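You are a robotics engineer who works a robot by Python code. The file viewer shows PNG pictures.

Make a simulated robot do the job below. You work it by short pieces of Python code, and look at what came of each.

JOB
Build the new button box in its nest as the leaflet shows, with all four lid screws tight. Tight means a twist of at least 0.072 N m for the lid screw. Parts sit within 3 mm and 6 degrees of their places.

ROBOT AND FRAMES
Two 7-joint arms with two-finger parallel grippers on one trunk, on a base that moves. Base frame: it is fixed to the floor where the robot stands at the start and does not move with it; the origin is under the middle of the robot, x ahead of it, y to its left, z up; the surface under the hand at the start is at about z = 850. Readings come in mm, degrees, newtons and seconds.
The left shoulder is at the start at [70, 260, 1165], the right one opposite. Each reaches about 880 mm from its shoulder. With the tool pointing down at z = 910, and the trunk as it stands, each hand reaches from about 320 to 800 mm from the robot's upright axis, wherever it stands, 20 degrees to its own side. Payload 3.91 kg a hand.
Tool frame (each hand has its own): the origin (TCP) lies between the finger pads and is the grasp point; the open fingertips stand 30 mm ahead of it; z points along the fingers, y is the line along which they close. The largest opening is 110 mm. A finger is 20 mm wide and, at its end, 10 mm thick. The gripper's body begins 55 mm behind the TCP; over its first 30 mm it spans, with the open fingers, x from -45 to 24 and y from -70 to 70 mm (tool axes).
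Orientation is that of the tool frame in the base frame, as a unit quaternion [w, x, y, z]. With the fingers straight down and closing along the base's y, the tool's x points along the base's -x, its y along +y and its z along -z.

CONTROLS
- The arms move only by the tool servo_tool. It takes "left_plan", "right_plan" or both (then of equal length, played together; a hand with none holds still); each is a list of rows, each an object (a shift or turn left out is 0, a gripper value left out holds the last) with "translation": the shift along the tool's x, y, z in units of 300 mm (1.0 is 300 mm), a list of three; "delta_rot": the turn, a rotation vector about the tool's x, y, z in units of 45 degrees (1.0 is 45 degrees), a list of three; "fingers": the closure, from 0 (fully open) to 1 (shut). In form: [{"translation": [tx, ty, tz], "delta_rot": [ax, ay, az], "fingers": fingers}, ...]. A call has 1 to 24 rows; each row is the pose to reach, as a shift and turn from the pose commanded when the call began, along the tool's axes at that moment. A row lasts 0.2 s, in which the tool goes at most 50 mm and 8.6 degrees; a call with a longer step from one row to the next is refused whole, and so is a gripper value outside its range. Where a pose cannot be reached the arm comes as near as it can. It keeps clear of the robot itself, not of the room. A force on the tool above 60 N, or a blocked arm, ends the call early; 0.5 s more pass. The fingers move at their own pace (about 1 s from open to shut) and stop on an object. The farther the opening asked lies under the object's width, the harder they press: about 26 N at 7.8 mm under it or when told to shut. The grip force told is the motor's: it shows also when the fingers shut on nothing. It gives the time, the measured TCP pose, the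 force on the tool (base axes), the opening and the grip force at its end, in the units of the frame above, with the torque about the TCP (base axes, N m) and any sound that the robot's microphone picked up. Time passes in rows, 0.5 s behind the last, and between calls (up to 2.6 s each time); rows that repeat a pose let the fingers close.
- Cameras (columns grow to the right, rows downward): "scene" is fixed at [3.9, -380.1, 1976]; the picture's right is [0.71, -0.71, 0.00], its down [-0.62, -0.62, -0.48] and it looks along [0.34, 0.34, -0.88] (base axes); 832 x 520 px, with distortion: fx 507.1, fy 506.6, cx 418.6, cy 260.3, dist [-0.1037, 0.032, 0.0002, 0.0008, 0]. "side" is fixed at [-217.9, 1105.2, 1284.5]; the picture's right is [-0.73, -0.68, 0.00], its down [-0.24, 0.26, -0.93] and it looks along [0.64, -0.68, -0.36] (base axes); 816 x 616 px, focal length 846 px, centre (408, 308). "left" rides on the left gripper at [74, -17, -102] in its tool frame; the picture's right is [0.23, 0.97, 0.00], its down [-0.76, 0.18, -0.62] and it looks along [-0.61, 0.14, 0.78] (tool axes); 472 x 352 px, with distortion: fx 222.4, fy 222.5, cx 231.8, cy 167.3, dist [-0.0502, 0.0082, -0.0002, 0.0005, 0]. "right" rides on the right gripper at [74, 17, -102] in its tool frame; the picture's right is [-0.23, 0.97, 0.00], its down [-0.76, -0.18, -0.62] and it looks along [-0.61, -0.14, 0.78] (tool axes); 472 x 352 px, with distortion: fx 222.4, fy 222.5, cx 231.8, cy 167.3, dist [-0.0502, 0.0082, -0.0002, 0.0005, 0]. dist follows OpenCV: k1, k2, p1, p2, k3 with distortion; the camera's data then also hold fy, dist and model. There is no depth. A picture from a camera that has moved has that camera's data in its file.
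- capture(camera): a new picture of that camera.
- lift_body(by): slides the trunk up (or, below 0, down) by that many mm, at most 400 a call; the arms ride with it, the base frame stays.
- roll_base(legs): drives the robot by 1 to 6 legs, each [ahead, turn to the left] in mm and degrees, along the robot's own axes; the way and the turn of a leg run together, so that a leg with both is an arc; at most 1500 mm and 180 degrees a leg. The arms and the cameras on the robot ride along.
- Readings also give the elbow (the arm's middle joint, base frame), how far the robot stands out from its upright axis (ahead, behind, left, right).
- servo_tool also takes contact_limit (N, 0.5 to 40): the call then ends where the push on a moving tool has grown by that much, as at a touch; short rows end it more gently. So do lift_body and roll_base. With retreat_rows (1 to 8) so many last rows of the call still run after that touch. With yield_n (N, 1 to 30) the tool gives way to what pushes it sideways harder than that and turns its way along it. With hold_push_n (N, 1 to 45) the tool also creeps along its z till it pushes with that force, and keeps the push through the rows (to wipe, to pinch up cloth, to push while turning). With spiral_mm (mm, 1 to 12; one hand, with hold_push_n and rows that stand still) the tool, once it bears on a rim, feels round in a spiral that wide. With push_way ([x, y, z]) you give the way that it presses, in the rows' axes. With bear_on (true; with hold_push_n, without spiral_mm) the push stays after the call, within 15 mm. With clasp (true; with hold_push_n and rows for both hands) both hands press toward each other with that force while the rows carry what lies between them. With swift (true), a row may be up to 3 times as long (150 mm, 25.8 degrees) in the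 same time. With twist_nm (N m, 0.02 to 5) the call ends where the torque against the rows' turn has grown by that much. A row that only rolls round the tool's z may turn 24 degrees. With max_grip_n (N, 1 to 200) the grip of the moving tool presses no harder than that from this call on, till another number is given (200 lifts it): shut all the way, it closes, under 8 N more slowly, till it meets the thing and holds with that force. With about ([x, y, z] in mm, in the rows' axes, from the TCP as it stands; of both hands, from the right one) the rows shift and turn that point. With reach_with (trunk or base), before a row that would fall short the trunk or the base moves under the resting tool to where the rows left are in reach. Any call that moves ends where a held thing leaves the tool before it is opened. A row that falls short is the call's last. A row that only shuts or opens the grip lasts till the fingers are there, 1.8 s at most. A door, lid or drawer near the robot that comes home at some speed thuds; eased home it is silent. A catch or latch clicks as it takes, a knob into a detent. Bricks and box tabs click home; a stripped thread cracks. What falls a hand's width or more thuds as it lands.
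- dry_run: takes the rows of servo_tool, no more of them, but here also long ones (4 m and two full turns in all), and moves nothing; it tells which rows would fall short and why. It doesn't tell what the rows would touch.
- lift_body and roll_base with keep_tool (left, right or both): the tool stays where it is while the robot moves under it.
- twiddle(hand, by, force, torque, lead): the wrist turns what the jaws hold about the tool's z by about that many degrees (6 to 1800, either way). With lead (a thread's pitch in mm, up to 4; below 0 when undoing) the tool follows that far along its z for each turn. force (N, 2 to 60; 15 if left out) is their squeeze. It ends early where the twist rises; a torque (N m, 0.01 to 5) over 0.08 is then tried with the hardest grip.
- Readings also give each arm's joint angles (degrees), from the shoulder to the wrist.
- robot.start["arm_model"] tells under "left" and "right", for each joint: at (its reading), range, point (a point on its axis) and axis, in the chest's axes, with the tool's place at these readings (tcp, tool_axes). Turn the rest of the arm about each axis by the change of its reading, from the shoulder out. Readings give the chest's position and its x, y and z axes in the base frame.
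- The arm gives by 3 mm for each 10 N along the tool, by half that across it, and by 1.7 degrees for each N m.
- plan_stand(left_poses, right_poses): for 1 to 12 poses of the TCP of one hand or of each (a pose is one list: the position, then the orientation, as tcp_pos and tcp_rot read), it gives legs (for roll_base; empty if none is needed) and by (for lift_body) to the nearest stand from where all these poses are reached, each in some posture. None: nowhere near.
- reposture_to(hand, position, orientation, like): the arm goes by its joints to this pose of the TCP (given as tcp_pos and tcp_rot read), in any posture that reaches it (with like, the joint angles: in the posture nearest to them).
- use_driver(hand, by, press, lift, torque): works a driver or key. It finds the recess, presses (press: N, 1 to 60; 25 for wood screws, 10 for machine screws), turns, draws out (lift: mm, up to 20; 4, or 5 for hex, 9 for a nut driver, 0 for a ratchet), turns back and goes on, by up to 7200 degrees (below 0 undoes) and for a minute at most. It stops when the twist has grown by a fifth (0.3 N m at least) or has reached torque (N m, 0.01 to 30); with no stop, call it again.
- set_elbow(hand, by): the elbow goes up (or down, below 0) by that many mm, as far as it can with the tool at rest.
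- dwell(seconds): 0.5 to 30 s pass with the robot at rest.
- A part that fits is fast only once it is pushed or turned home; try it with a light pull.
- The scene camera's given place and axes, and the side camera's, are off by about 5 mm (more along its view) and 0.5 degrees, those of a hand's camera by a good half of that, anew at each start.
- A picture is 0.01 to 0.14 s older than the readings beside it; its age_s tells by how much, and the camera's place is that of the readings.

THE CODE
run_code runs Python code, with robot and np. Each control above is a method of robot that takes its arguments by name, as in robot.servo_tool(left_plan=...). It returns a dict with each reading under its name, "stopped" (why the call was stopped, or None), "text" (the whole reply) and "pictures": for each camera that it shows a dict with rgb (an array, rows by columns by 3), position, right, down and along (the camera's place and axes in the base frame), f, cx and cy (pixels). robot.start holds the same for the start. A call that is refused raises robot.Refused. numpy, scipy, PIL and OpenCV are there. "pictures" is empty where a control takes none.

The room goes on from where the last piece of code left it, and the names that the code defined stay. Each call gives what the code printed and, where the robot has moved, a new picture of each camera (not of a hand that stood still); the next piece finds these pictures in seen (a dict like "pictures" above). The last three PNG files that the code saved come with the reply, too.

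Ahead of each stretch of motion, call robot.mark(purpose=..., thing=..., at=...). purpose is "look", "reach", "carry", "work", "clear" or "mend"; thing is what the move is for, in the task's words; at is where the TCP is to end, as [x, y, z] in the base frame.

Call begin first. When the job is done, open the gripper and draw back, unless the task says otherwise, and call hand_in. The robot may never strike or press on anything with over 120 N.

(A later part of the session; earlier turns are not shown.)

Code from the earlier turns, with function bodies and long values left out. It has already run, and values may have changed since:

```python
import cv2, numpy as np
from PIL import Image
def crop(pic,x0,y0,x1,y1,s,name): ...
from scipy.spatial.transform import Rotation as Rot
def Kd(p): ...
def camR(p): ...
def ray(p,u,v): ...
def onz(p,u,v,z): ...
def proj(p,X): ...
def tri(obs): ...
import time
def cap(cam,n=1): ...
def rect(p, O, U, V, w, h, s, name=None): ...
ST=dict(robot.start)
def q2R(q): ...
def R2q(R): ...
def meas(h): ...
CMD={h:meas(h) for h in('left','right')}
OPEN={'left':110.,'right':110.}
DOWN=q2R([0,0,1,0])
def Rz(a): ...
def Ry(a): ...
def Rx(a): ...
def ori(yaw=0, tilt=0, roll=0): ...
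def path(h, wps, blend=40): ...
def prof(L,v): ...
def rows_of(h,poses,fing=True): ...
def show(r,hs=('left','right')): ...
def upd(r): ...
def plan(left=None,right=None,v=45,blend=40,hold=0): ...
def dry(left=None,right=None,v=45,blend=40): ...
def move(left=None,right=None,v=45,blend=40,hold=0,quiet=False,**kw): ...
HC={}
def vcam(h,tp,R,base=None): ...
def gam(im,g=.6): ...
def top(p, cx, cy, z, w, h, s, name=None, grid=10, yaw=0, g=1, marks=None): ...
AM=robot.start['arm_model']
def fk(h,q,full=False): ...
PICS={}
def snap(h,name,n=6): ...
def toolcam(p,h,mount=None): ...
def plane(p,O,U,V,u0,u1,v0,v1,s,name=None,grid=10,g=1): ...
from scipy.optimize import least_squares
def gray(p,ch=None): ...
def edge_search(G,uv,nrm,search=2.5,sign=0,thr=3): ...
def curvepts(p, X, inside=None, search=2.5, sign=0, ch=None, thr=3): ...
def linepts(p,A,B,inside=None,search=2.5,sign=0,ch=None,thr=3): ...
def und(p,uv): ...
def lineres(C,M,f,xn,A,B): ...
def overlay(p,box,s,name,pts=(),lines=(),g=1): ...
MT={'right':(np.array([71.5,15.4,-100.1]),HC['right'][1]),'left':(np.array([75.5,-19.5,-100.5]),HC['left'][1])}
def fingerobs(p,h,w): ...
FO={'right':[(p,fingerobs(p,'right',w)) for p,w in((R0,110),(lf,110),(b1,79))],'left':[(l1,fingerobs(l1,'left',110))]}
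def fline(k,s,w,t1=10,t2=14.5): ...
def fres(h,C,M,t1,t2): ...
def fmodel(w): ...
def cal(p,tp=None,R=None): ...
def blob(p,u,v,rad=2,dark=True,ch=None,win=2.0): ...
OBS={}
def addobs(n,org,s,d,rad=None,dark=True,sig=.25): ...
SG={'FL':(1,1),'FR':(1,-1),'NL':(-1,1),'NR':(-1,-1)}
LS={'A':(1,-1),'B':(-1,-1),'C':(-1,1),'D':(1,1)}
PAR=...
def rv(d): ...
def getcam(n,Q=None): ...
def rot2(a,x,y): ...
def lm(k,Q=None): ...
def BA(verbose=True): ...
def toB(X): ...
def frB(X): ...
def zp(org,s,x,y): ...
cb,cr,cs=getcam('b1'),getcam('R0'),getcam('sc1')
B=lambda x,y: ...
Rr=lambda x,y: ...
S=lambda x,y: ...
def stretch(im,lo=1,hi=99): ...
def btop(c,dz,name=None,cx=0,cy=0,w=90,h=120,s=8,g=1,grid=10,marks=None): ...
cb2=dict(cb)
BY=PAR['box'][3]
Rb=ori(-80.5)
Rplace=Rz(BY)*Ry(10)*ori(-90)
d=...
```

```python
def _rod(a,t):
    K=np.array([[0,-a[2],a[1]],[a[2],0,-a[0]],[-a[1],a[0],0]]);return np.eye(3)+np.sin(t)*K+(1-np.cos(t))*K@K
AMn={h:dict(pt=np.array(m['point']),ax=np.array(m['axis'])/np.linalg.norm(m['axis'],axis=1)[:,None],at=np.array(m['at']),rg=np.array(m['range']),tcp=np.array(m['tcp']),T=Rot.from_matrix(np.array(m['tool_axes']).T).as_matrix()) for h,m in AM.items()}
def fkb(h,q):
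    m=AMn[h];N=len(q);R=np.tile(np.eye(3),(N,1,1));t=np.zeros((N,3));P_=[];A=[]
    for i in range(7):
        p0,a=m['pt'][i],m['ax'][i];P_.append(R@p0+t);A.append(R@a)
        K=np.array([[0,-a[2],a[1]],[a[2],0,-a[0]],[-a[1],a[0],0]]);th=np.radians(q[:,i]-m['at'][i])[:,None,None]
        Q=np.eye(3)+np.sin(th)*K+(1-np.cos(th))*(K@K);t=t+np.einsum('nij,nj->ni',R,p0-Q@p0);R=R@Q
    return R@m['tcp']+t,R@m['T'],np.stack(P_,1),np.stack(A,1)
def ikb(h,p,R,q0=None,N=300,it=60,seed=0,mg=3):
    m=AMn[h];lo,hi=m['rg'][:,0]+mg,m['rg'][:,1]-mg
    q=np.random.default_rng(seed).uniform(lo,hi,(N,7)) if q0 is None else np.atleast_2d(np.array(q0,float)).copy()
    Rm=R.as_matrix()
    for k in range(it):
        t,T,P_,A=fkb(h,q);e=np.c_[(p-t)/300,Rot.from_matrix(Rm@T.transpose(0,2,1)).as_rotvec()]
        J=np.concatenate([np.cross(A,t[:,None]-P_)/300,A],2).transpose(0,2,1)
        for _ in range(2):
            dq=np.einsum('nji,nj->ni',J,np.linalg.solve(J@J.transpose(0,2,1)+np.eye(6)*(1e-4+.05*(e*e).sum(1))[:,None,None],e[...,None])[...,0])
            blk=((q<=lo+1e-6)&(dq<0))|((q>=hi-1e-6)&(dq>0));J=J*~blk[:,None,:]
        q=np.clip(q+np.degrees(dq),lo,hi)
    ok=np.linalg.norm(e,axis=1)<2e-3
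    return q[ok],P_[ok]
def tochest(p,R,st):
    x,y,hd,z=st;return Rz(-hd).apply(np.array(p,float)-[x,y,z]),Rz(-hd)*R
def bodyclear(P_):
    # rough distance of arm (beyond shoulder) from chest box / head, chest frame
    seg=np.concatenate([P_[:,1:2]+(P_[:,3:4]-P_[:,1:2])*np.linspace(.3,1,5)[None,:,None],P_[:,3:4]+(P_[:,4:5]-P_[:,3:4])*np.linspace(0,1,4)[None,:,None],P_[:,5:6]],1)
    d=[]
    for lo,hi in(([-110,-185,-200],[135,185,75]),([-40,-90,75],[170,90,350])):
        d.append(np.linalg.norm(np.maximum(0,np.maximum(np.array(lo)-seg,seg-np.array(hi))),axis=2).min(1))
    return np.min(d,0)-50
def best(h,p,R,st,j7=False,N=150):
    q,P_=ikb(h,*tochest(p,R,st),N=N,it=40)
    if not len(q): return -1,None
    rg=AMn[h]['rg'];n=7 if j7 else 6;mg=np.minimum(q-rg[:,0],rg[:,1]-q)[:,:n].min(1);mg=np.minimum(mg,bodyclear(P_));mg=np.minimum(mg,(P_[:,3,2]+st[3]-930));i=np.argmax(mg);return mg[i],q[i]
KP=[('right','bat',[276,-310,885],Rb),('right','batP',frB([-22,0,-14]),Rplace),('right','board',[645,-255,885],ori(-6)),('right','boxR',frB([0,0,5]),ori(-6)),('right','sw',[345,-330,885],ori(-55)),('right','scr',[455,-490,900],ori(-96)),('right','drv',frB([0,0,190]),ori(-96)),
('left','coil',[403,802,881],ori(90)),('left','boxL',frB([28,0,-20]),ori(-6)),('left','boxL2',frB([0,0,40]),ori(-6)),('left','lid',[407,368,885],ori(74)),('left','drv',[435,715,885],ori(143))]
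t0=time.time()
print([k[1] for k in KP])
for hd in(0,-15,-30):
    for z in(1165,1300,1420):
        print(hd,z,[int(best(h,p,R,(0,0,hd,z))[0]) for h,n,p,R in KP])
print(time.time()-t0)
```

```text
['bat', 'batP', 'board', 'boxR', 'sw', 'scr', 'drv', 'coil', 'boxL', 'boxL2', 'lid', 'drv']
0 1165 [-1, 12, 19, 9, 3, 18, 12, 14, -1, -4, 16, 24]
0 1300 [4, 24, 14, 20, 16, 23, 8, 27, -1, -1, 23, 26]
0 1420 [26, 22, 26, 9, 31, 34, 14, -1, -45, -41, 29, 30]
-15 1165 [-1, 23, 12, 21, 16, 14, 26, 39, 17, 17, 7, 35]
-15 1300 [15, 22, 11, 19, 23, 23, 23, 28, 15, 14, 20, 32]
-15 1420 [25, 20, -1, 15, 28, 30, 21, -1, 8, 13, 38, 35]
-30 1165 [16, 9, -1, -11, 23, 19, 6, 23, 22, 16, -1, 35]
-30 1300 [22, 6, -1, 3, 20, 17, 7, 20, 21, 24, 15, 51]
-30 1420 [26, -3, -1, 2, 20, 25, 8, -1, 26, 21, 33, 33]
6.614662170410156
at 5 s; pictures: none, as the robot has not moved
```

```python
KP2=KP+[('left','cap',[780,618,880],ori(32,42)),('left','collar',[370,505,890],ori(0))]
print([k[1] for k in KP2])
for hd in(-14,-17,-20):
    for z in(1240,1280,1320):
        print(hd,z,[int(best(h,p,R,(0,0,hd,z),N=300)[0]) for h,n,p,R in KP2])
def fam(h,p,R,st,k=6):
    q,P_=ikb(h,*tochest(p,R,st),N=400,it=50)
    if not len(q): print('none');return
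    S_=P_[:,1];W=P_[:,5];E=P_[:,3];u=(W-S_)/np.linalg.norm(W-S_,axis=1)[:,None];up=np.array([0,0,1.])-u*u[:,2:];up/=np.linalg.norm(up,axis=1)[:,None];o=np.cross(u,up)*(1 if h=='right' else -1)
    sw=np.degrees(np.arctan2(((E-S_)*o).sum(1),((E-S_)*up).sum(1)));i=np.argsort(sw);bc=bodyclear(P_);last=-999
    for j in i:
        if sw[j]-last>22 or j==i[-1]: print('   sw %4d'%sw[j],q[j].round(0),'elbow z %d clear %d'%(E[j,2]+st[3],bc[j]));last=sw[j]
for h,n,p,R in KP2:
    print(n);fam(h,p,R,(0,0,-17,1290))
```

```text
['bat', 'batP', 'board', 'boxR', 'sw', 'scr', 'drv', 'coil', 'boxL', 'boxL2', 'lid', 'drv', 'cap', 'collar']
-14 1240 [7, 23, 14, 22, 21, 20, 22, 24, 14, 14, 13, 38, 40, 23]
-14 1280 [12, 22, 14, 22, 23, 24, 22, 27, 14, 13, 18, 26, 30, 27]
-14 1320 [17, 22, 12, 18, 24, 25, 22, 29, 15, 13, 23, 36, -1, 32]
-17 1240 [9, 20, 10, 19, 23, 22, 24, 26, 18, 17, 11, 45, 44, 23]
-17 1280 [14, 20, 8, 17, 23, 23, 23, 29, 17, 16, 16, 45, 35, 27]
-17 1320 [20, 20, -1, 12, 22, 26, 22, 29, 17, 15, 22, 40, 18, 31]
-20 1240 [12, 18, 4, 15, 23, 22, 20, 45, 20, 19, 10, 45, 47, 23]
-20 1280 [17, 17, -1, 11, 24, 23, 20, 28, 19, 19, 15, 49, 39, 26]
-20 1320 [22, 17, -1, 7, 22, 25, 20, 29, 20, 19, 20, 52, 25, 30]
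bat
   sw   34 [  99.   18. -144.  128.  -42.  -22. -110.] elbow z 1319 clear 64
   sw   57 [  83.   30. -117.  128.  -68.  -23. -112.] elbow z 1236 clear 80
   sw   68 [  74.   33. -103.  128.  -81.  -24. -113.] elbow z 1191 clear 83
batP
   sw   27 [ 104.  -16. -144.  106.  -28.    9.  -76.] elbow z 1354 clear 6
   sw   51 [  91.   -5. -123.  104.  -56.    4.  -85.] elbow z 1282 clear 25
   sw   73 [  77.    1. -102.  101.  -80.   -5.  -91.] elbow z 1199 clear 32
   sw   74 [  77.    1. -102.  101.  -81.   -5.  -91.] elbow z 1196 clear 32
board
   sw -178 [ 62. -16.  -8.  19.   1. -82.   6.] elbow z 1147 clear 4
   sw -145 [ 64. -18.  -6.  15.  12. -80.  -3.] elbow z 1159 clear 3
   sw -122 [ 65. -18.  -6.  13.  13. -79.  -5.] elbow z 1165 clear 3
   sw  -98 [ 66. -18.  -5.  11.  13. -78.  -5.] elbow z 1170 clear 3
   sw  -76 [ 66. -18.  -5.  10.  13. -77.  -5.] elbow z 1173 clear 3
   sw   55 [ 67. -15. -10.   8. -13. -76.  19.] elbow z 1177 clear 8
   sw   80 [ 67. -15. -10.  10. -13. -77.  20.] elbow z 1173 clear 8
   sw  111 [ 66. -15. -10.  12. -13. -78.  20.] elbow z 1167 clear 8
   sw  136 [ 65. -15.  -9.  14. -12. -79.  19.] elbow z 1161 clear 8
   sw  161 [ 63. -15.  -9.  17.  -8. -81.  15.] elbow z 1153 clear 7
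   sw  179 [ 62. -16.  -8.  19.  -0. -82.   8.] elbow z 1147 clear 5
boxR
   sw   24 [ 109.  -18. -144.  111.  -28.   -0. -162.] elbow z 1381 clear 1
   sw   44 [  98.   -7. -127.  109.  -52.   -4. -169.] elbow z 1321 clear 21
sw
   sw   34 [ 101.   18. -144.  116.  -39.  -10. -144.] elbow z 1333 clear 64
   sw   58 [  86.   30. -116.  114.  -65.  -14. -150.] elbow z 1251 clear 80
   sw   72 [  74.   33.  -96.  113.  -81.  -19. -153.] elbow z 1192 clear 83
scr
   sw  -72 [ 77. -20.  91.  72.  81. -10. -63.] elbow z 1207 clear 12
   sw  -50 [ 90. -17. 119.  78.  62.   6. -73.] elbow z 1272 clear 18
   sw   31 [ 100.   27. -144.   82.  -42.   15. -134.] elbow z 1324 clear 77
   sw   54 [  87.   35. -112.   77.  -66.    3. -148.] elbow z 1259 clear 86
   sw   72 [  75.   36.  -87.   72.  -81.  -10. -156.] elbow z 1207 clear 87
drv
   sw    6 [ 144.  -18. -144.  120.   -8.   20.  -65.] elbow z 1561 clear -14
   sw   31 [ 129.   -5. -123.  120.  -41.   19.  -70.] elbow z 1513 clear 13
   sw   53 [ 113.    2. -102.  118.  -69.   15.  -74.] elbow z 1433 clear 30
   sw   64 [105.   3. -93. 118. -81.  13. -75.] elbow z 1389 clear 34
coil
   sw -179 [ 10.  52.  78.  41.   0. -93.  24.] elbow z 1084 clear 119
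   sw -156 [ 18.  55.  70.  31.  36. -88.  -8.] elbow z 1111 clear 123
   sw -119 [ 26.  60.  70.  19.  47. -79. -20.] elbow z 1147 clear 127
   sw  -88 [ 29.  63.  72.  13.  49. -73. -22.] elbow z 1166 clear 129
   sw  -64 [ 31.  65.  73.   9.  49. -70. -22.] elbow z 1179 clear 131
   sw  -38 [  38.   76. -100.   16.  -48.   51.  159.] elbow z 1192 clear 133
   sw  -12 [  40.   79. -102.   23.  -45.   48.  163.] elbow z 1209 clear 134
   sw   48 [  26.   77. -144.   14.   49.   52. -109.] elbow z 1187 clear 134
   sw   76 [  17.   76. -133.    9.   49.   56. -109.] elbow z 1173 clear 133
   sw  109 [  2.  64.  77.  17. -48. -77.  70.] elbow z 1154 clear 131
   sw  135 [  2.  61.  81.  24. -44. -82.  65.] elbow z 1134 clear 128
   sw  160 [  5.  56.  83.  33. -33. -89.  54.] elbow z 1106 clear 124
   sw  179 [  9.  52.  78.  41.  -2. -93.  26.] elbow z 1084 clear 119
boxL
   sw   25 [ 104.  -19. -144.  100.  -31.    4. -144.] elbow z 1348 clear 0
   sw   49 [  92.   -8. -124.   98.  -56.   -3. -155.] elbow z 1283 clear 19
   sw   71 [  78.   -2. -103.   94.  -78.  -13. -163.] elbow z 1204 clear 26
   sw   75 [  76.   -2. -100.   93.  -81.  -15. -164.] elbow z 1192 clear 26
boxL2
   sw   24 [ 114.  -20. -139.  110.  -29.    6. -137.] elbow z 1410 clear -4
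   sw   47 [ 100.   -9. -121.  108.  -56.    0. -145.] elbow z 1341 clear 16
   sw   69 [  86.   -4. -102.  105.  -80.   -7. -150.] elbow z 1256 clear 25
   sw   70 [  85.   -3. -101.  105.  -81.   -7. -151.] elbow z 1251 clear 25
lid
   sw  -69 [  77.    2.  111.  126.   81.  -23. -127.] elbow z 1191 clear 47
   sw  -42 [  94.   13.  132.  126.   51.  -20. -129.] elbow z 1296 clear 65
   sw    7 [ -63.  132.  -12.  127.   -9.  -19. -135.] elbow z 1375 clear 111
   sw   30 [ -62.  113.    8.  127.  -36.  -20. -137.] elbow z 1334 clear 128
   sw   52 [  76.   82. -111.  126.  -62.  -21. -140.] elbow z 1259 clear 136
   sw   69 [   8.   76.  -29.  126.  -81.  -23. -141.] elbow z 1191 clear 134
drv
   sw -179 [  11.   38.   73.   68.   -3. -107.   86.] elbow z 1015 clear 101
   sw  -68 [ 63.  54. 109.  44.  81. -12. -30.] elbow z 1192 clear 122
   sw  -43 [ 82.  58. 126.  55.  63.  13. -48.] elbow z 1246 clear 125
   sw  -19 [104.  65. 139.  65.  32.  28. -73.] elbow z 1302 clear 130
   sw    2 [-53. 106. -33.  68.  -4.  32. -99.] elbow z 1321 clear 135
   sw   24 [ -24.   95.  -31.   63.  -40.   26. -125.] elbow z 1292 clear 138
   sw   48 [ -32.   82.    9.   53.  -67.    8. -148.] elbow z 1235 clear 137
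   sw  172 [  16.   48.   91.   45.  -80. -107.  149.] elbow z 1070 clear 115
   sw  179 [  12.   45.   50.   53.   67. -108.   33.] elbow z 1050 clear 110
cap
   sw -179 [ 39.  35.  35.  35.   1. -44.   0.] elbow z 1075 clear 95
   sw -157 [ 44.  32.  48.  34.  11. -42. -21.] elbow z 1083 clear 90
   sw -135 [ 50.  30.  60.  32.  19. -37. -40.] elbow z 1099 clear 89
   sw -110 [ 56.  30.  75.  29.  25. -30. -60.] elbow z 1122 clear 90
   sw  -88 [ 61.  31.  90.  27.  28. -22. -77.] elbow z 1141 clear 92
   sw  -65 [ 66.  33. 109.  27.  28. -12. -98.] elbow z 1160 clear 95
   sw  -43 [  72.   36.  133.   30.   24.   -3. -123.] elbow z 1179 clear 98
   sw   18 [  75.   53. -144.   33.  -12.    4.  157.] elbow z 1201 clear 111
   sw   41 [  65.   56. -103.   30.  -23.   -3.  127.] elbow z 1181 clear 113
   sw   67 [ 53.  55. -62.  27. -29. -14.  97.] elbow z 1159 clear 113
   sw   90 [ 46.  53. -34.  27. -28. -23.  77.] elbow z 1140 clear 112
   sw  113 [ 40.  50. -12.  29. -24. -31.  59.] elbow z 1119 clear 110
   sw  135 [ 37.  46.   6.  32. -18. -38.  41.] elbow z 1099 clear 106
   sw  158 [ 37.  40.  22.  34. -10. -42.  21.] elbow z 1082 clear 101
   sw  179 [ 39.  36.  35.  35.   0. -44.   1.] elbow z 1075 clear 95
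collar
   sw  -72 [ 76.  26. 112. 114.  81. -18. 147.] elbow z 1197 clear 84
   sw  -49 [ 93.  34. 124. 116.  56. -12. 142.] elbow z 1287 clear 96
   sw  -21 [114.  47. 135. 117.  25.  -8. 135.] elbow z 1368 clear 112
   sw    1 [-44. 119. -40. 117.  -2.  -7. 129.] elbow z 1390 clear 127
   sw   26 [ -6. 105. -53. 117. -30.  -9. 122.] elbow z 1359 clear 136
   sw   49 [  77.  102. -113.  116.  -56.  -12.  116.] elbow z 1289 clear 137
   sw   71 [-57.  68.  42. 114. -80. -18. 112.] elbow z 1202 clear 132
   sw   72 [-55.  67.  42. 114. -81. -18. 112.] elbow z 1197 clear 131
at 5 s; pictures: none, as the robot has not moved
```

```python
robot.mark(purpose='reach',thing='battery',at=[276,-310,885])
r=upd(robot.lift_body(by=125,keep_tool='both'));show(r)
r=upd(robot.roll_base(legs=[[0,-15]]));print(r['text'])
for h in CMD: CMD[h]=meas(h)
print([np.degrees((CMD[h][1]*DOWN.inv()).as_rotvec()) for h in CMD])
def dr(h,poses):
    d=robot.dry_run(**{h+'_plan':rows_of(h,[(np.array(p[0],float),p[1],p[2] if len(p)>2 else None) for p in poses])});print(d['text']);return d
dr('right',[([276,-310,930],Rb,42),([276,-310,885],Rb),([276,-310,960],Rb),(frB([-15,0,55]),Rplace),(frB([-22,0,-14]),Rplace)]);
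```

```text
t 7.2 stopped: None
  left pos [ 373.1  498.7 1124.8] err [ 0.   0.  -0.2] rerr [-0.11  0.11  0.  ] F [-0.2, 0.1, -0.2] T [-0.02, 0.02, -0.01] w 110.0 gf 0.0 
    J [-16.5, 124.6, 5.1, 122.1, -59.9, 20.4, 134.3]
  right pos [ 390.6 -143.6 1000.7] err [-1.4 -0.6  0.7] rerr [-0.22  0.12  0.07] F [-0.7, 0.1, 1.1] T [-0.01, 0.02, -0.03] w 79.0 gf 0.0 
    J [109.9, 15.3, -123.5, 129.1, -56.7, -1.3, -157.4]
t: 9.0
left_tcp_pos: [489.9, 383.0, 1125.2]
left_tcp_rot: [0.0, 0.132, 0.991, 0.001]
left_contact_force: [0.2, -0.6, 0.7]
left_torque: [0.02, 0.01, -0.02]
left_gripper_width: 110.0
left_finger_force: 0.0
left_joint angles: [-16.5, 124.6, 5.1, 122.1, -59.9, 20.4, 134.4]
left_elbow: [306.3, 509.1, 1485.0]
right_tcp_pos: [340.1, -241.1, 1000.9]
right_tcp_rot: [-0.001, 0.175, 0.985, -0.001]
right_contact_force: [-0.2, 0.3, -0.5]
right_torque: [0.01, 0.01, -0.01]
right_gripper_width: 79.0
right_finger_force: 0.2
right_joint angles: [109.9, 15.3, -123.4, 129.1, -56.7, -1.3, -157.4]
right_elbow: [322.2, -438.3, 1397.2]
trunk travel left (down, up): [-797.0, 143.0]
robot x, y, heading: [1.9, -1.2, -15.2]
stands out: [493.0, 284.0, 653.0, 414.0]
chest position: [-0.3, -0.2, 1287.2]
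chest axes: [[0.9651, -0.262, -0.0003], [0.262, 0.9651, 0.0005], [0.0002, -0.0006, 1.0]]
[array([  0.11,   0.  , -15.17]), array([ -0.12,   0.12, -20.15])]
every row is in reach
at 9 s; pictures: scene, right, left, side
```

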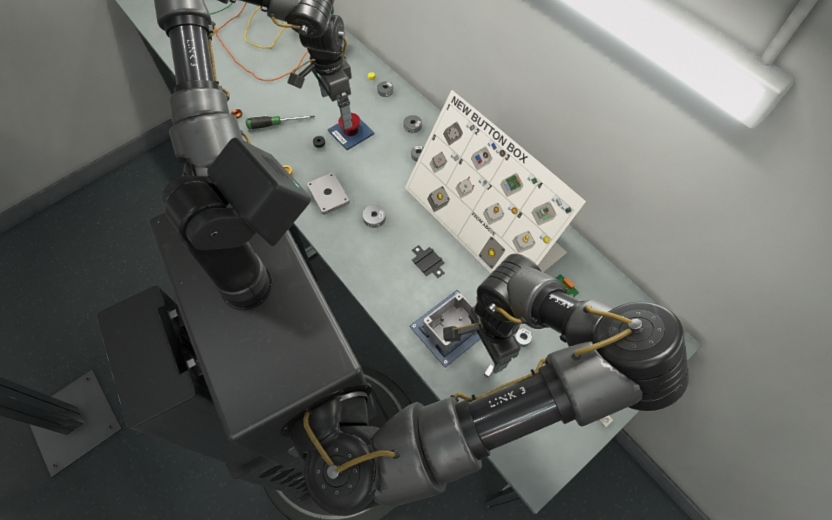

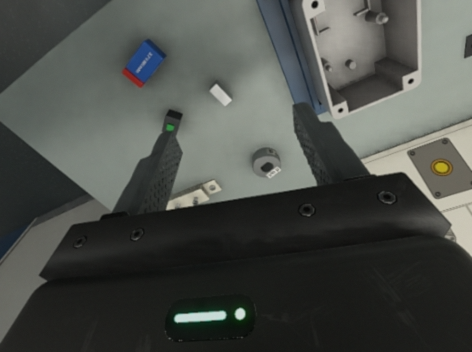

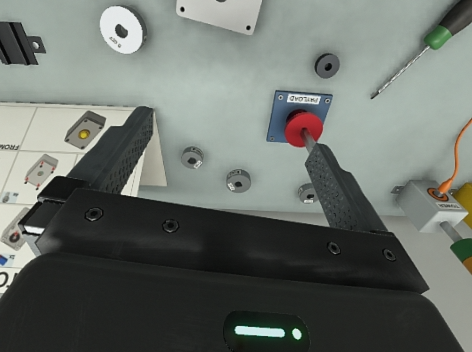

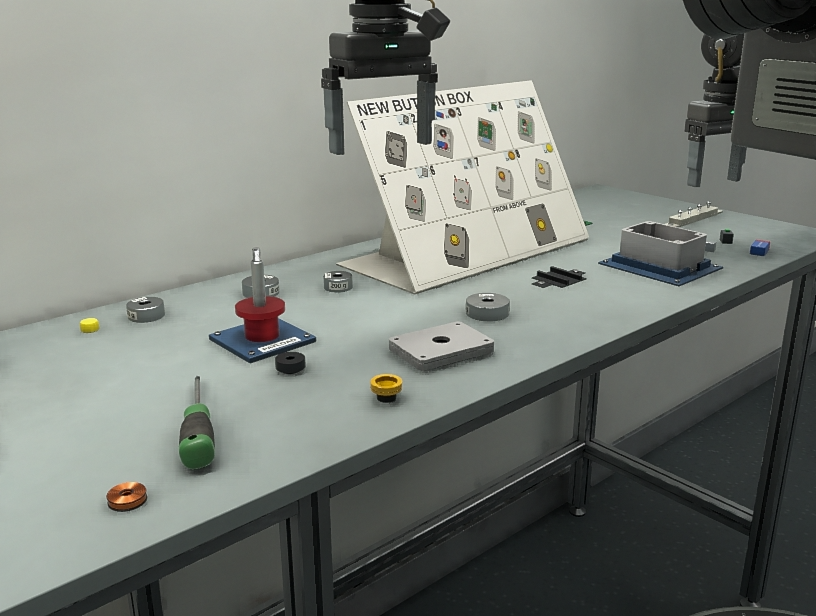

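```python
b2=snap('right','b2',10);l2=snap('left','l2',4);sd2=snap('side','sd2',4);sc2=snap('scene','sc2',6)
def autoobs(n,ks,win=3.5,sig=.25):
    c=getcam(n);out={}
    for k in ks:
        X=lm(k);u,v=proj(c,X)[0];d=(X-c['position'])@c['along'];rad=max(1,(2.2 if k[0] in'hl' else 1.5)*c['f']/d)
        a,b=blob(PICS[n],u,v,rad,win=win);OBS.setdefault(n,{})[k]=(a,b,sig);out[k]=(round(a-u,1),round(b-v,1))
    print(n,str(out).replace('np.float64',''))
autoobs('b2',['hNR','hFR','hFL']);autoobs('l2',['lA','lB','pNL','pNR','pFR','ring'])
BA(False);print({k:PAR[k] for k in('box','ab','Pb1','Pb2','Pl2','Mright','Mleft')})
def cuboid(C,R,dims):
    # C: centre of bottom face. returns edges (A,B,n1,n2)
    l,w,h=dims;c=np.array(C,float)+R.apply([0,0,h/2]);hs=np.array([l,w,h])/2;E=[]
    for a in range(3):
        b,d=(a+1)%3,(a+2)%3
        for sb in(1,-1):
            for sd_ in(1,-1):
                m=np.zeros(3);m[b]=sb*hs[b];m[d]=sd_*hs[d];e=np.eye(3)[a]*hs[a]
                E.append((c+R.apply(m-e),c+R.apply(m+e),R.apply(np.eye(3)[b]*sb),R.apply(np.eye(3)[d]*sd_)))
    return E,c
def fingermask(c):
    m=np.zeros(c['rgb'].shape[:2],np.uint8)
    if 'hand' not in c: return m
    t=toolcam(c,c['hand'],MT[c['hand']]);w=c['w']
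    for s in(1,-1):
        for th,z0,z1 in((10,2,30),(14.5,-50,2)):
            V=[[x,s*(w/2+y),z] for x in(10,-10) for y in(0,th) for z in(z0,z1)];cv2.fillConvexPoly(m,cv2.convexHull(proj(t,V).round().astype(np.int32)),1)
    return cv2.dilate(m,np.ones((5,5),np.uint8))
def keep(c,pts):
    if not len(pts): return pts
    m=fingermask(c);i=pts.round().astype(int);return pts[m[i[:,1],i[:,0]]==0]
def fitcub(cams,mk,x0,prior,ch=None,sign=0,search=(3,2,1.5),inner=False,thr=3):
    x=np.array(x0,float);x0=x.copy()
    for se in search:
        E,cc=cuboid(*mk(x));ob=[]
        for j,c in enumerate(cams):
            for i,(A,B_,n1,n2) in enumerate(E):
                v=c['position']-A;v1,v2=n1@v>0,n2@v>0
                if v1!=v2 or(inner and v1):
                    pts=keep(c,linepts(c,A+(B_-A)*.15,A+(B_-A)*.85,cc,se,sign if v1!=v2 else 0,ch,thr))
                    if len(pts): ob.append((j,i,und(c,pts),pts))
        Ms=[camR(c) for c in cams]
        def f(x):
            E,_=cuboid(*mk(x));return np.r_[np.concatenate([lineres(cams[j]['position'],Ms[j],cams[j]['f'],xn,*E[i][:2]) for j,i,xn,_ in ob])/.6,(x-x0)/prior]
        s=least_squares(f,x,loss='soft_l1');x=s.x
    print('fit',x,'+-',np.sqrt(np.diag(np.linalg.pinv(s.jac.T@s.jac))),'rms px',round(float(np.sqrt(np.mean(s.fun[:-len(x)]**2))*.6),2))
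    return x,ob
def showfit(cams,lines,ob=(),name='a.png',half=36,s=7,g=.8):
    ims=[]
    for j,c in enumerate(cams):
        u,v=proj(c,np.vstack(lines).mean(0))[0].round().astype(int);H,W=c['rgb'].shape[:2];u=int(np.clip(u,half,W-half));v=int(np.clip(v,half,H-half))
        pts=[o[-1] for o in ob if o[0]==j];ims.append(overlay(c,(u-half,v-half,u+half,v+half),s,None,np.vstack(pts) if pts else(),lines,g))
    Image.fromarray(np.hstack(ims)).save(name)
mkT=lambda x:(x[:3],Rz(x[3]),x[4:7])
cams=[getcam(n) for n in('b2','b1','sd2','R0')]
xb,ob=fitcub(cams,mkT,[276,-311,850,9.5,24,44,12.5],[5,5,2,5,3,3,3],sign=1,ch=[0,1,0])
showfit(cams[:3],[e[:2] for e in cuboid(*mkT(xb))[0]],ob)
c2=getcam('b2');c22=dict(c2);c22['rgb']=np.clip((c2['rgb'].astype(float)-35)*2.2,0,255).astype(np.uint8)
Image.fromarray(np.hstack([btop(c22,-44),btop(c22,-30)])).save('b.png')
```

```text
b2 cam in tool [  73.04   17.22 -104.22] [ 0.09 -0.01  0.  ]
l2 cam in tool [  73.2   -16.53 -103.51] [ 0.05 -0.1  -0.01]
b2 {'hNR': ((0.4), (-0.0)), 'hFR': ((0.5), (-0.0)), 'hFL': ((0.8), (0.1))}
l2 {'lA': ((0.3), (-0.9)), 'lB': ((0.3), (-0.8)), 'pNL': ((0.9), (-0.3)), 'pNR': ((0.7), (-0.4)), 'pFR': ((-0.6), (1.7)), 'ring': ((-1.6), (1.1))}
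{'box': array([ 365.29, -128.27,  905.03,   -5.93]), 'ab': array([46.39, 31.21]), 'Pb1': array([ 0.22,  0.37, -0.53, -0.  , -0.05, -0.03]), 'Pb2': array([-0.16, -0.01, -0.23, -0.03,  0.02, -0.03]), 'Pl2': array([ 0.72, -0.08, -0.35, -0.02,  0.03,  0.12]), 'Mright': array([  70.96,   15.96, -101.57,    0.04,   -0.01,    0.12]), 'Mleft': array([  75.24,  -19.97, -100.65,    0.01,   -0.01,   -0.14])}
fit [ 276.57 -311.49  847.87    9.9    22.38   43.23   13.97] +- [0.09 0.2  0.32 0.36 0.2  0.37 0.51] rms px 0.51
at 9 s; pictures: a.png, b.png
```

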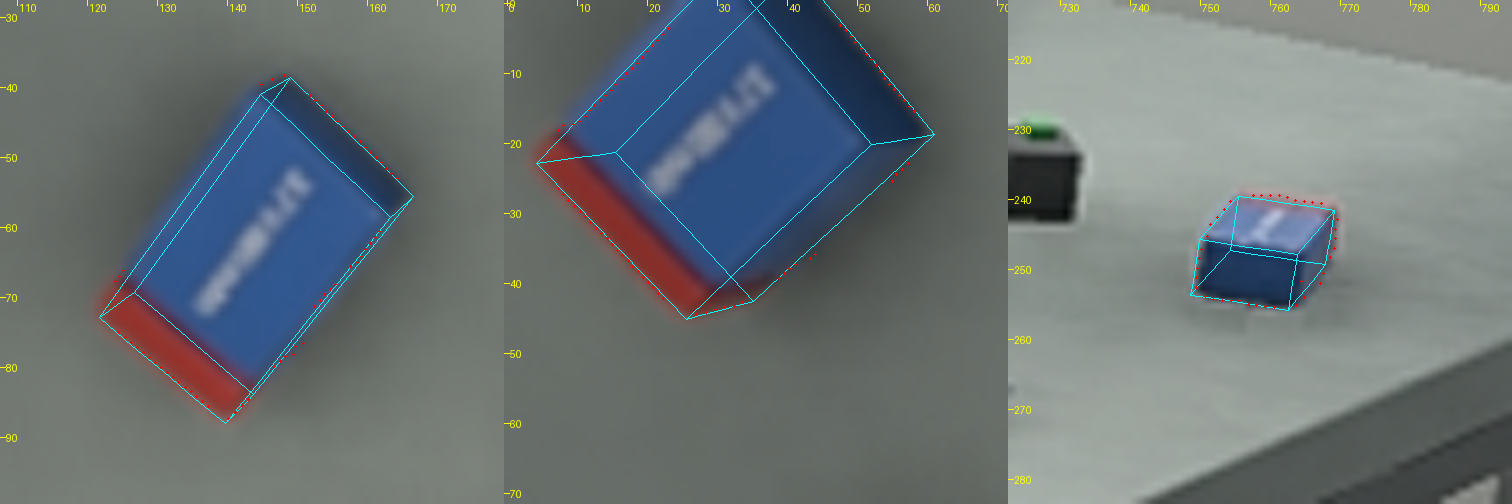

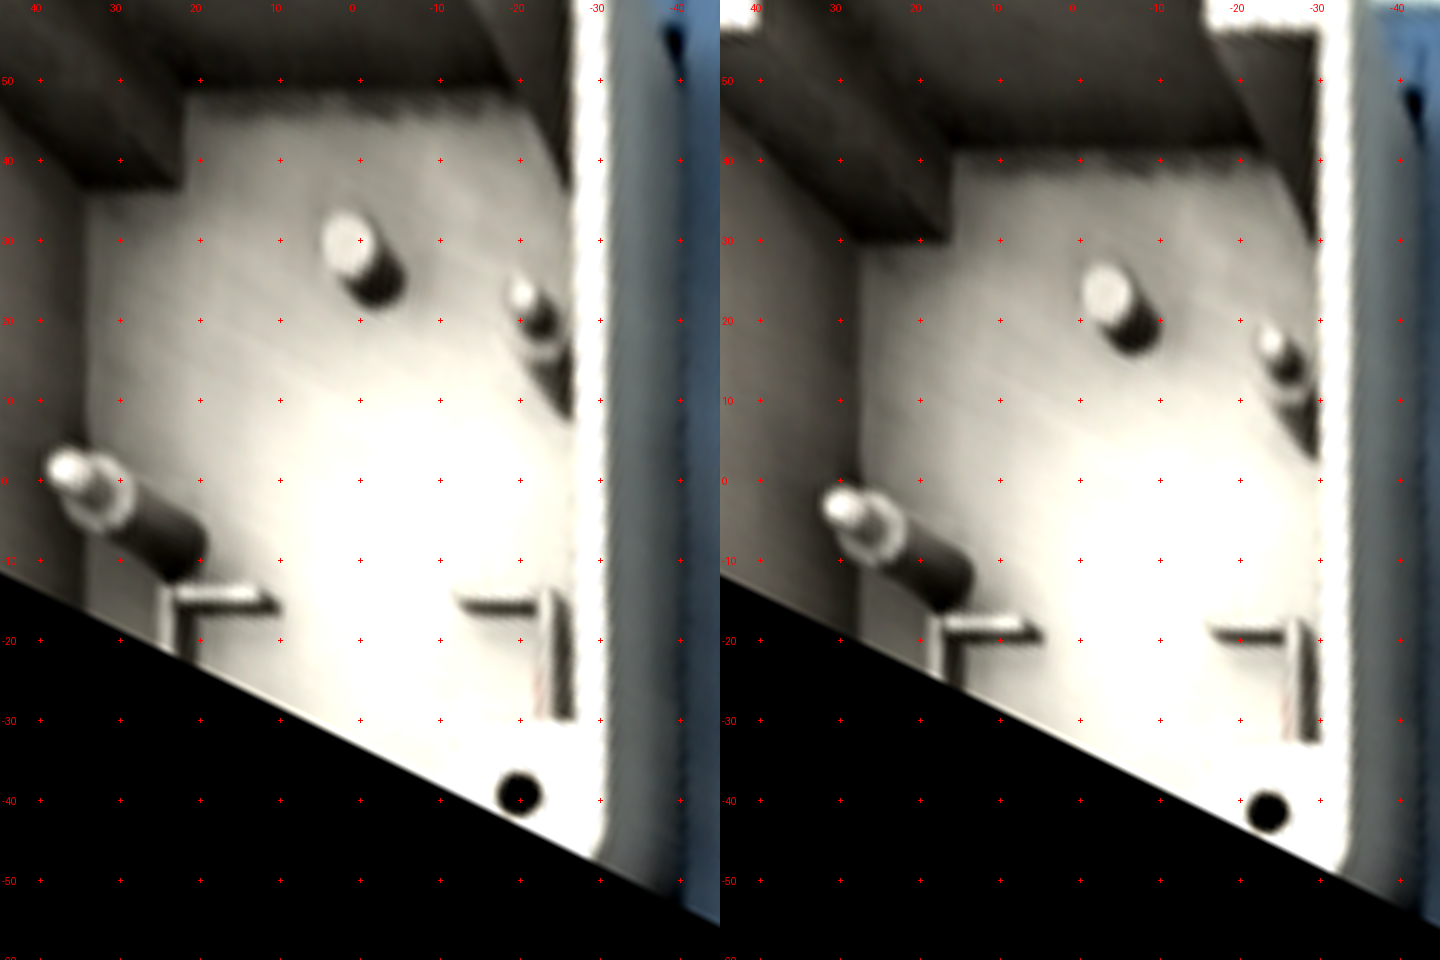

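```python
Rb=ori(-80.1)
r=move(right=[([276.6,-311.5,950],Rb,42),([276.6,-311.5,910],Rb,42)],hold=1)
g1=snap('right','g1');c=getcam('g1')
x,ob=fitcub([c],mkT,xb,[5,5,.1,5,.5,.5,.1],sign=1,ch=[0,1,0])
showfit([c],[e[:2] for e in cuboid(*mkT(x))[0]],ob,half=50)
a,b=fk('right',ST['right_joint angles']);print('fk',np.array(ST['chest axes']).T@a+ST['chest position'])
```

```text
t 11.8 stopped: None
  right pos [ 278.1 -311.4  909.4] err [ 1.5  0.1 -0.6] rerr [0.15 0.18 0.08] F [-0.1, 0.2, 1.0] T [0.01, -0.03, -0.01] w 42.7 gf 0.0 
    J [92.4, 30.4, -124.4, 133.2, -63.1, -20.2, -108.0]
  > right joints allow a turn about the tool's z of: [280.0, -60.0]
g1 cam in tool [  74.32   16.   -105.31] [-0.   -0.12  0.02]
fit [ 275.89 -312.29  847.88   10.22   23.04   43.11   13.98] +- [0.07 0.1  0.1  0.34 0.14 0.16 0.1 ] rms px 0.27
fk [ 277.31 -312.11  910.66]
at 12 s; pictures: scene, right, side, a.png
```

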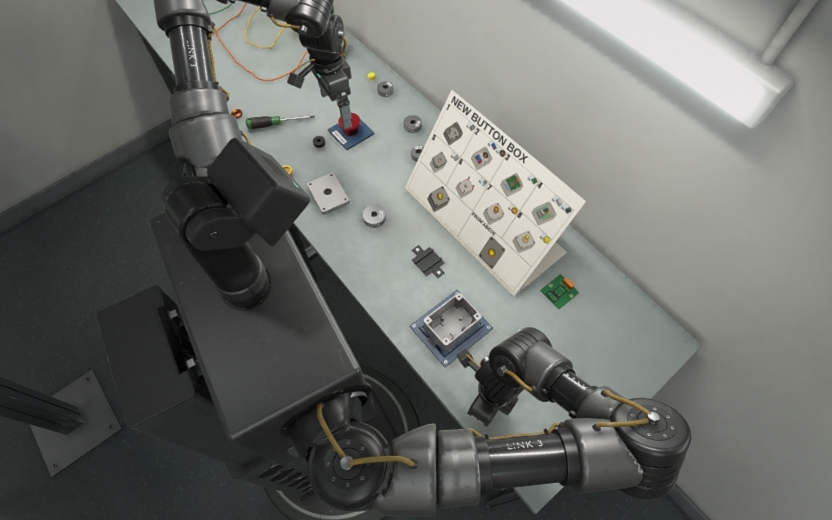

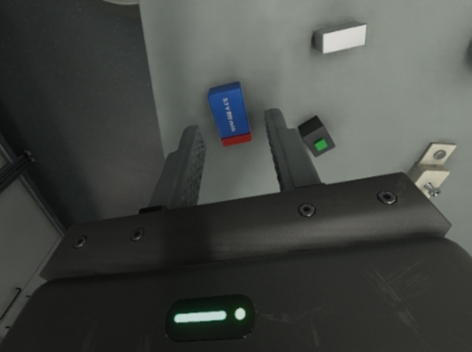

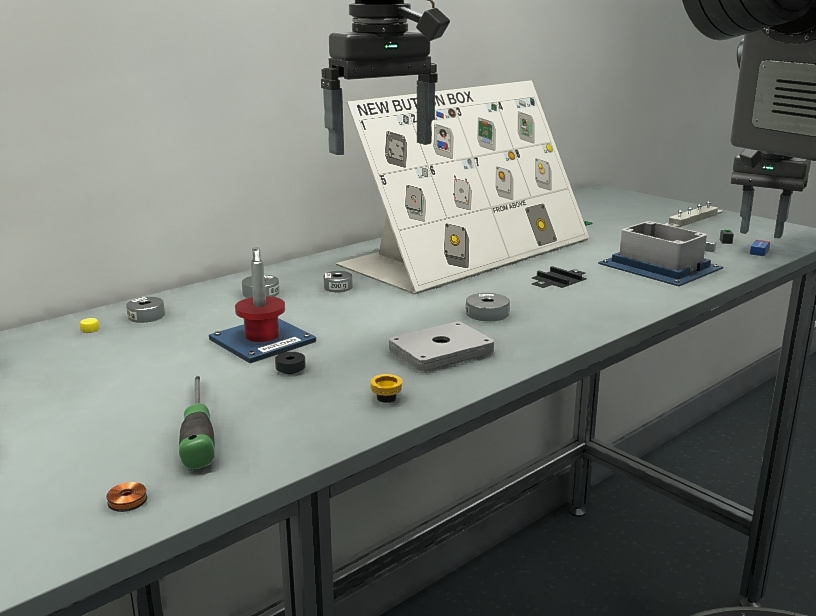

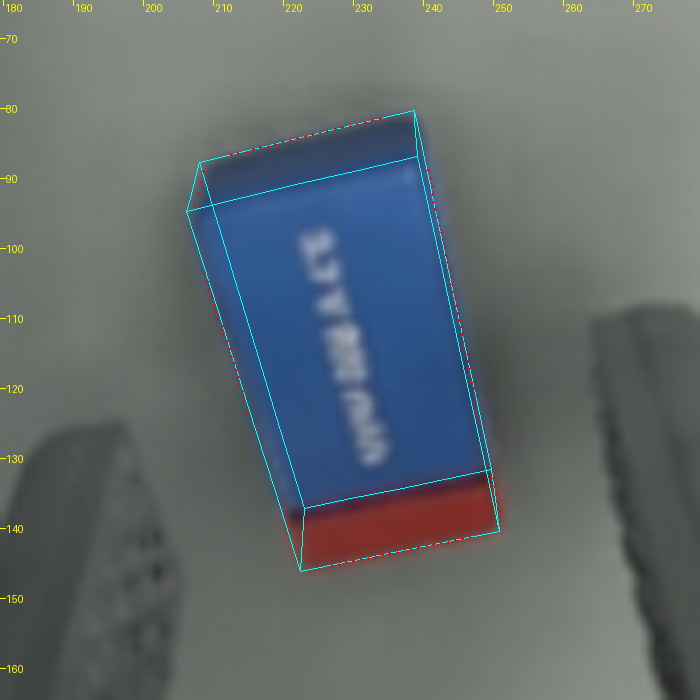

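```python
def rebase(h,p=None,R=None):
    m=meas(h);CMD[h]=(m[0] if p is None else np.array(p,float),m[1] if R is None else R)
def grip(h,w,**kw):
    r=upd(robot.servo_tool(**{h+'_plan':[{'fingers':float(np.clip(1-w/110,0,1))}]},**kw));OPEN[h]=w;show(r,[h]);return r
rebase('right')
r=move(right=[([275.9,-312.3,884.8],ori(-79.9))],v=15,hold=1)
r=grip('right',0,max_grip_n=15)
g2=snap('right','g2');c=getcam('g2')
overlay(g2,(170,80,300,200),7,'a.png',lines=[],g=.8);
```

```text
t 12.8 stopped: None
  right pos [ 274.2 -313.   884.7] err [-1.7 -0.7 -0.1] rerr [-0.31 -0.19 -0.03] F [-1.4, 0.0, -0.2] T [0.02, 0.01, -0.02] w 42.7 gf 0.1 
    J [88.6, 30.4, -125.3, 130.7, -62.2, -23.7, -110.4]
  > right joints allow a turn about the tool's z of: [280.0, -60.0]
t 14.3 stopped: None
  right pos [ 274.3 -313.4  884.6] err [-1.6 -1.1 -0.2] rerr [-0.31 -0.19 -0.03] F [-0.2, -1.0, -0.5] T [0.01, 0.0, 0.02] w 23.6 gf 15.2 
    J [88.6, 30.5, -125.3, 130.7, -62.2, -23.7, -110.5]
  > left_mean force: [-0.15, -0.19, -0.04]
  > right_mean force: [-0.26, -0.1, -0.14]
  > right joints allow a turn about the tool's z of: [280.0, -60.0]
g2 cam in tool [  72.57   17.09 -104.59] [0.11 0.06 0.07]
at 14 s; pictures: scene, right, side, a.png
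```

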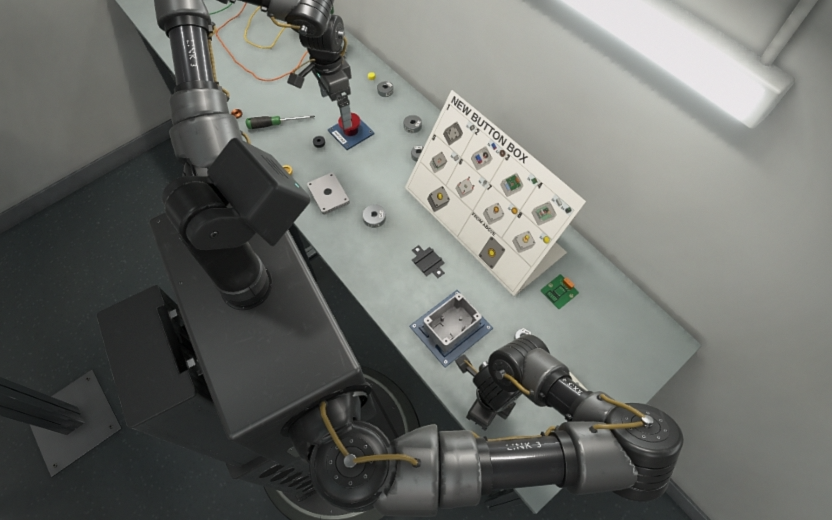

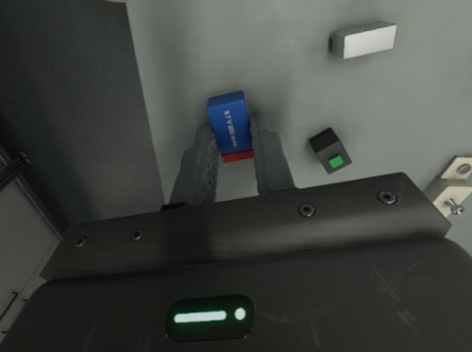

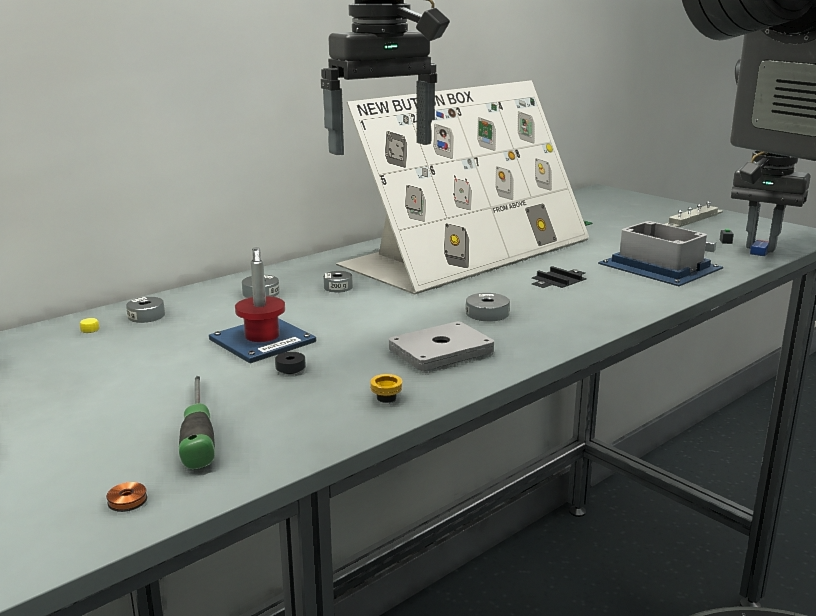

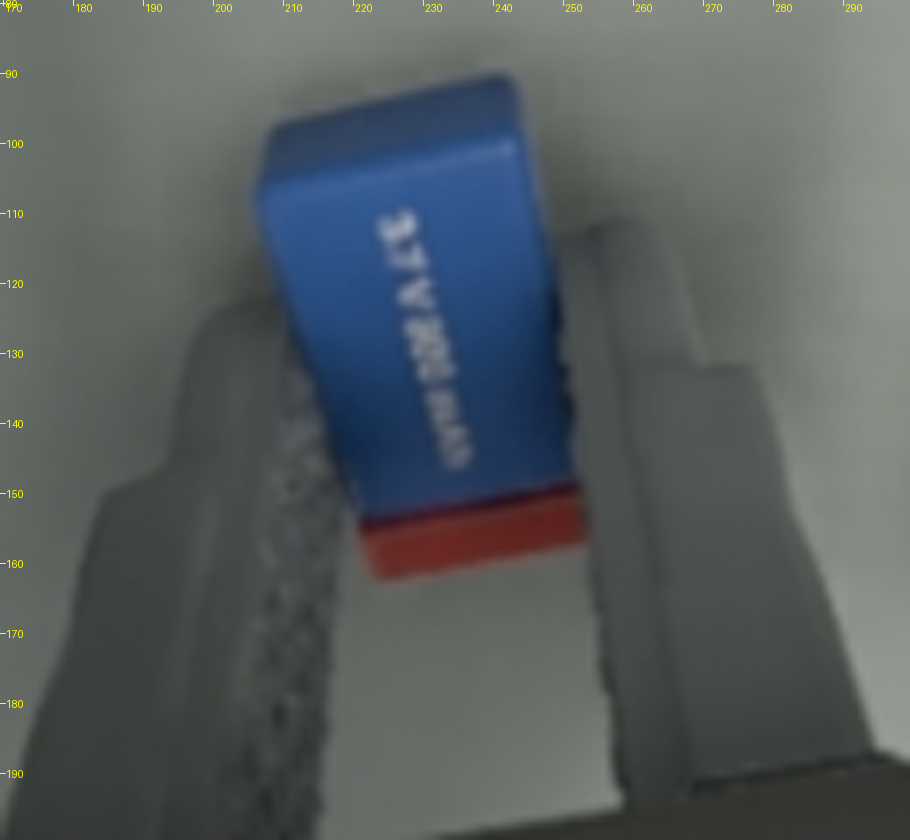

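```python
def tcam(n):
    p=PICS[n];c=toolcam(p,p['hand'],MT[p['hand']]);return c
mkH=lambda x:(x[:3],Rx(180)*Rz(x[3]),x[4:7])
xh,ob=fitcub([tcam('g2')],mkH,[0,0,36,0,43.5,23.5,13.5],[3,3,2,3,.3,.3,.5],sign=1,ch=[0,1,0],inner=True,thr=2)
showfit([tcam('g2')],[e[:2] for e in cuboid(*mkH(xh))[0]],ob,half=50,name='b.png')
BY=PAR['box'][3];Rplace=Rz(BY)*Ry(10)*ori(-90)
def tcpfor(X,R,off): return np.array(X,float)-R.apply(off)
pre=tcpfor(frB([-25,0,8]),Rplace,[xh[0],0,36.5])
robot.mark(purpose='carry',thing='battery',at=tcpfor(frB([-28,0,-48]),Rplace,[0,0,36.5]).tolist())
r=move(right=[([278,-305,965],ori(-81)),(pre+[-8,-30,18],Rz(3)*Rplace),(pre,Rplace)],hold=1)
g3=snap('right','g3');c=getcam('g3')
def boxlines():
    L=[[frB([sx*a,sy*b,0]) for sx,sy in((1,1),(1,-1),(-1,-1),(-1,1),(1,1))] for a,b in((54.7,39.7),)]
    L.append([frB([x,y,0]) for x,y in((52.2,24.3),(52.2,-24.3),(39.2,-24.3),(39.2,-37.2),(-39.2,-37.2),(-39.2,-24.3),(-52.2,-24.3),(-52.2,24.3),(-39.2,24.3),(-39.2,37.2),(39.2,37.2),(39.2,24.3),(52.2,24.3))]);return L
overlay(c,(170,40,370,200),6,'a.png',proj(c,[lm(a+k) for k in SG for a in 'hn']),boxlines(),g=.8);
```

```text
fit [-0.83 -0.71 41.67 -1.17 43.34 23.33 15.89] +- [0.55 0.22 1.19 0.53 0.32 0.23 0.36] rms px 0.25
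t 16.6 stopped: None
  right pos [ 346.  -123.1  950.5] err [-0.81  2.42  1.53] rerr [-0.11 -0.16  0.16] F [-0.3, -0.1, -0.8] T [0.0, -0.03, -0.02] w 23.6 gf 15.1 
    J [95.0, 0.4, -112.8, 111.0, -65.4, 6.4, -80.4]
  > right joints allow a turn about the tool's z of: [250.0, -90.0]
g3 cam in tool [  74.03   18.52 -103.59] [-0.02 -0.02  0.12]
at 17 s; pictures: scene, right, side, b.png, a.png
```

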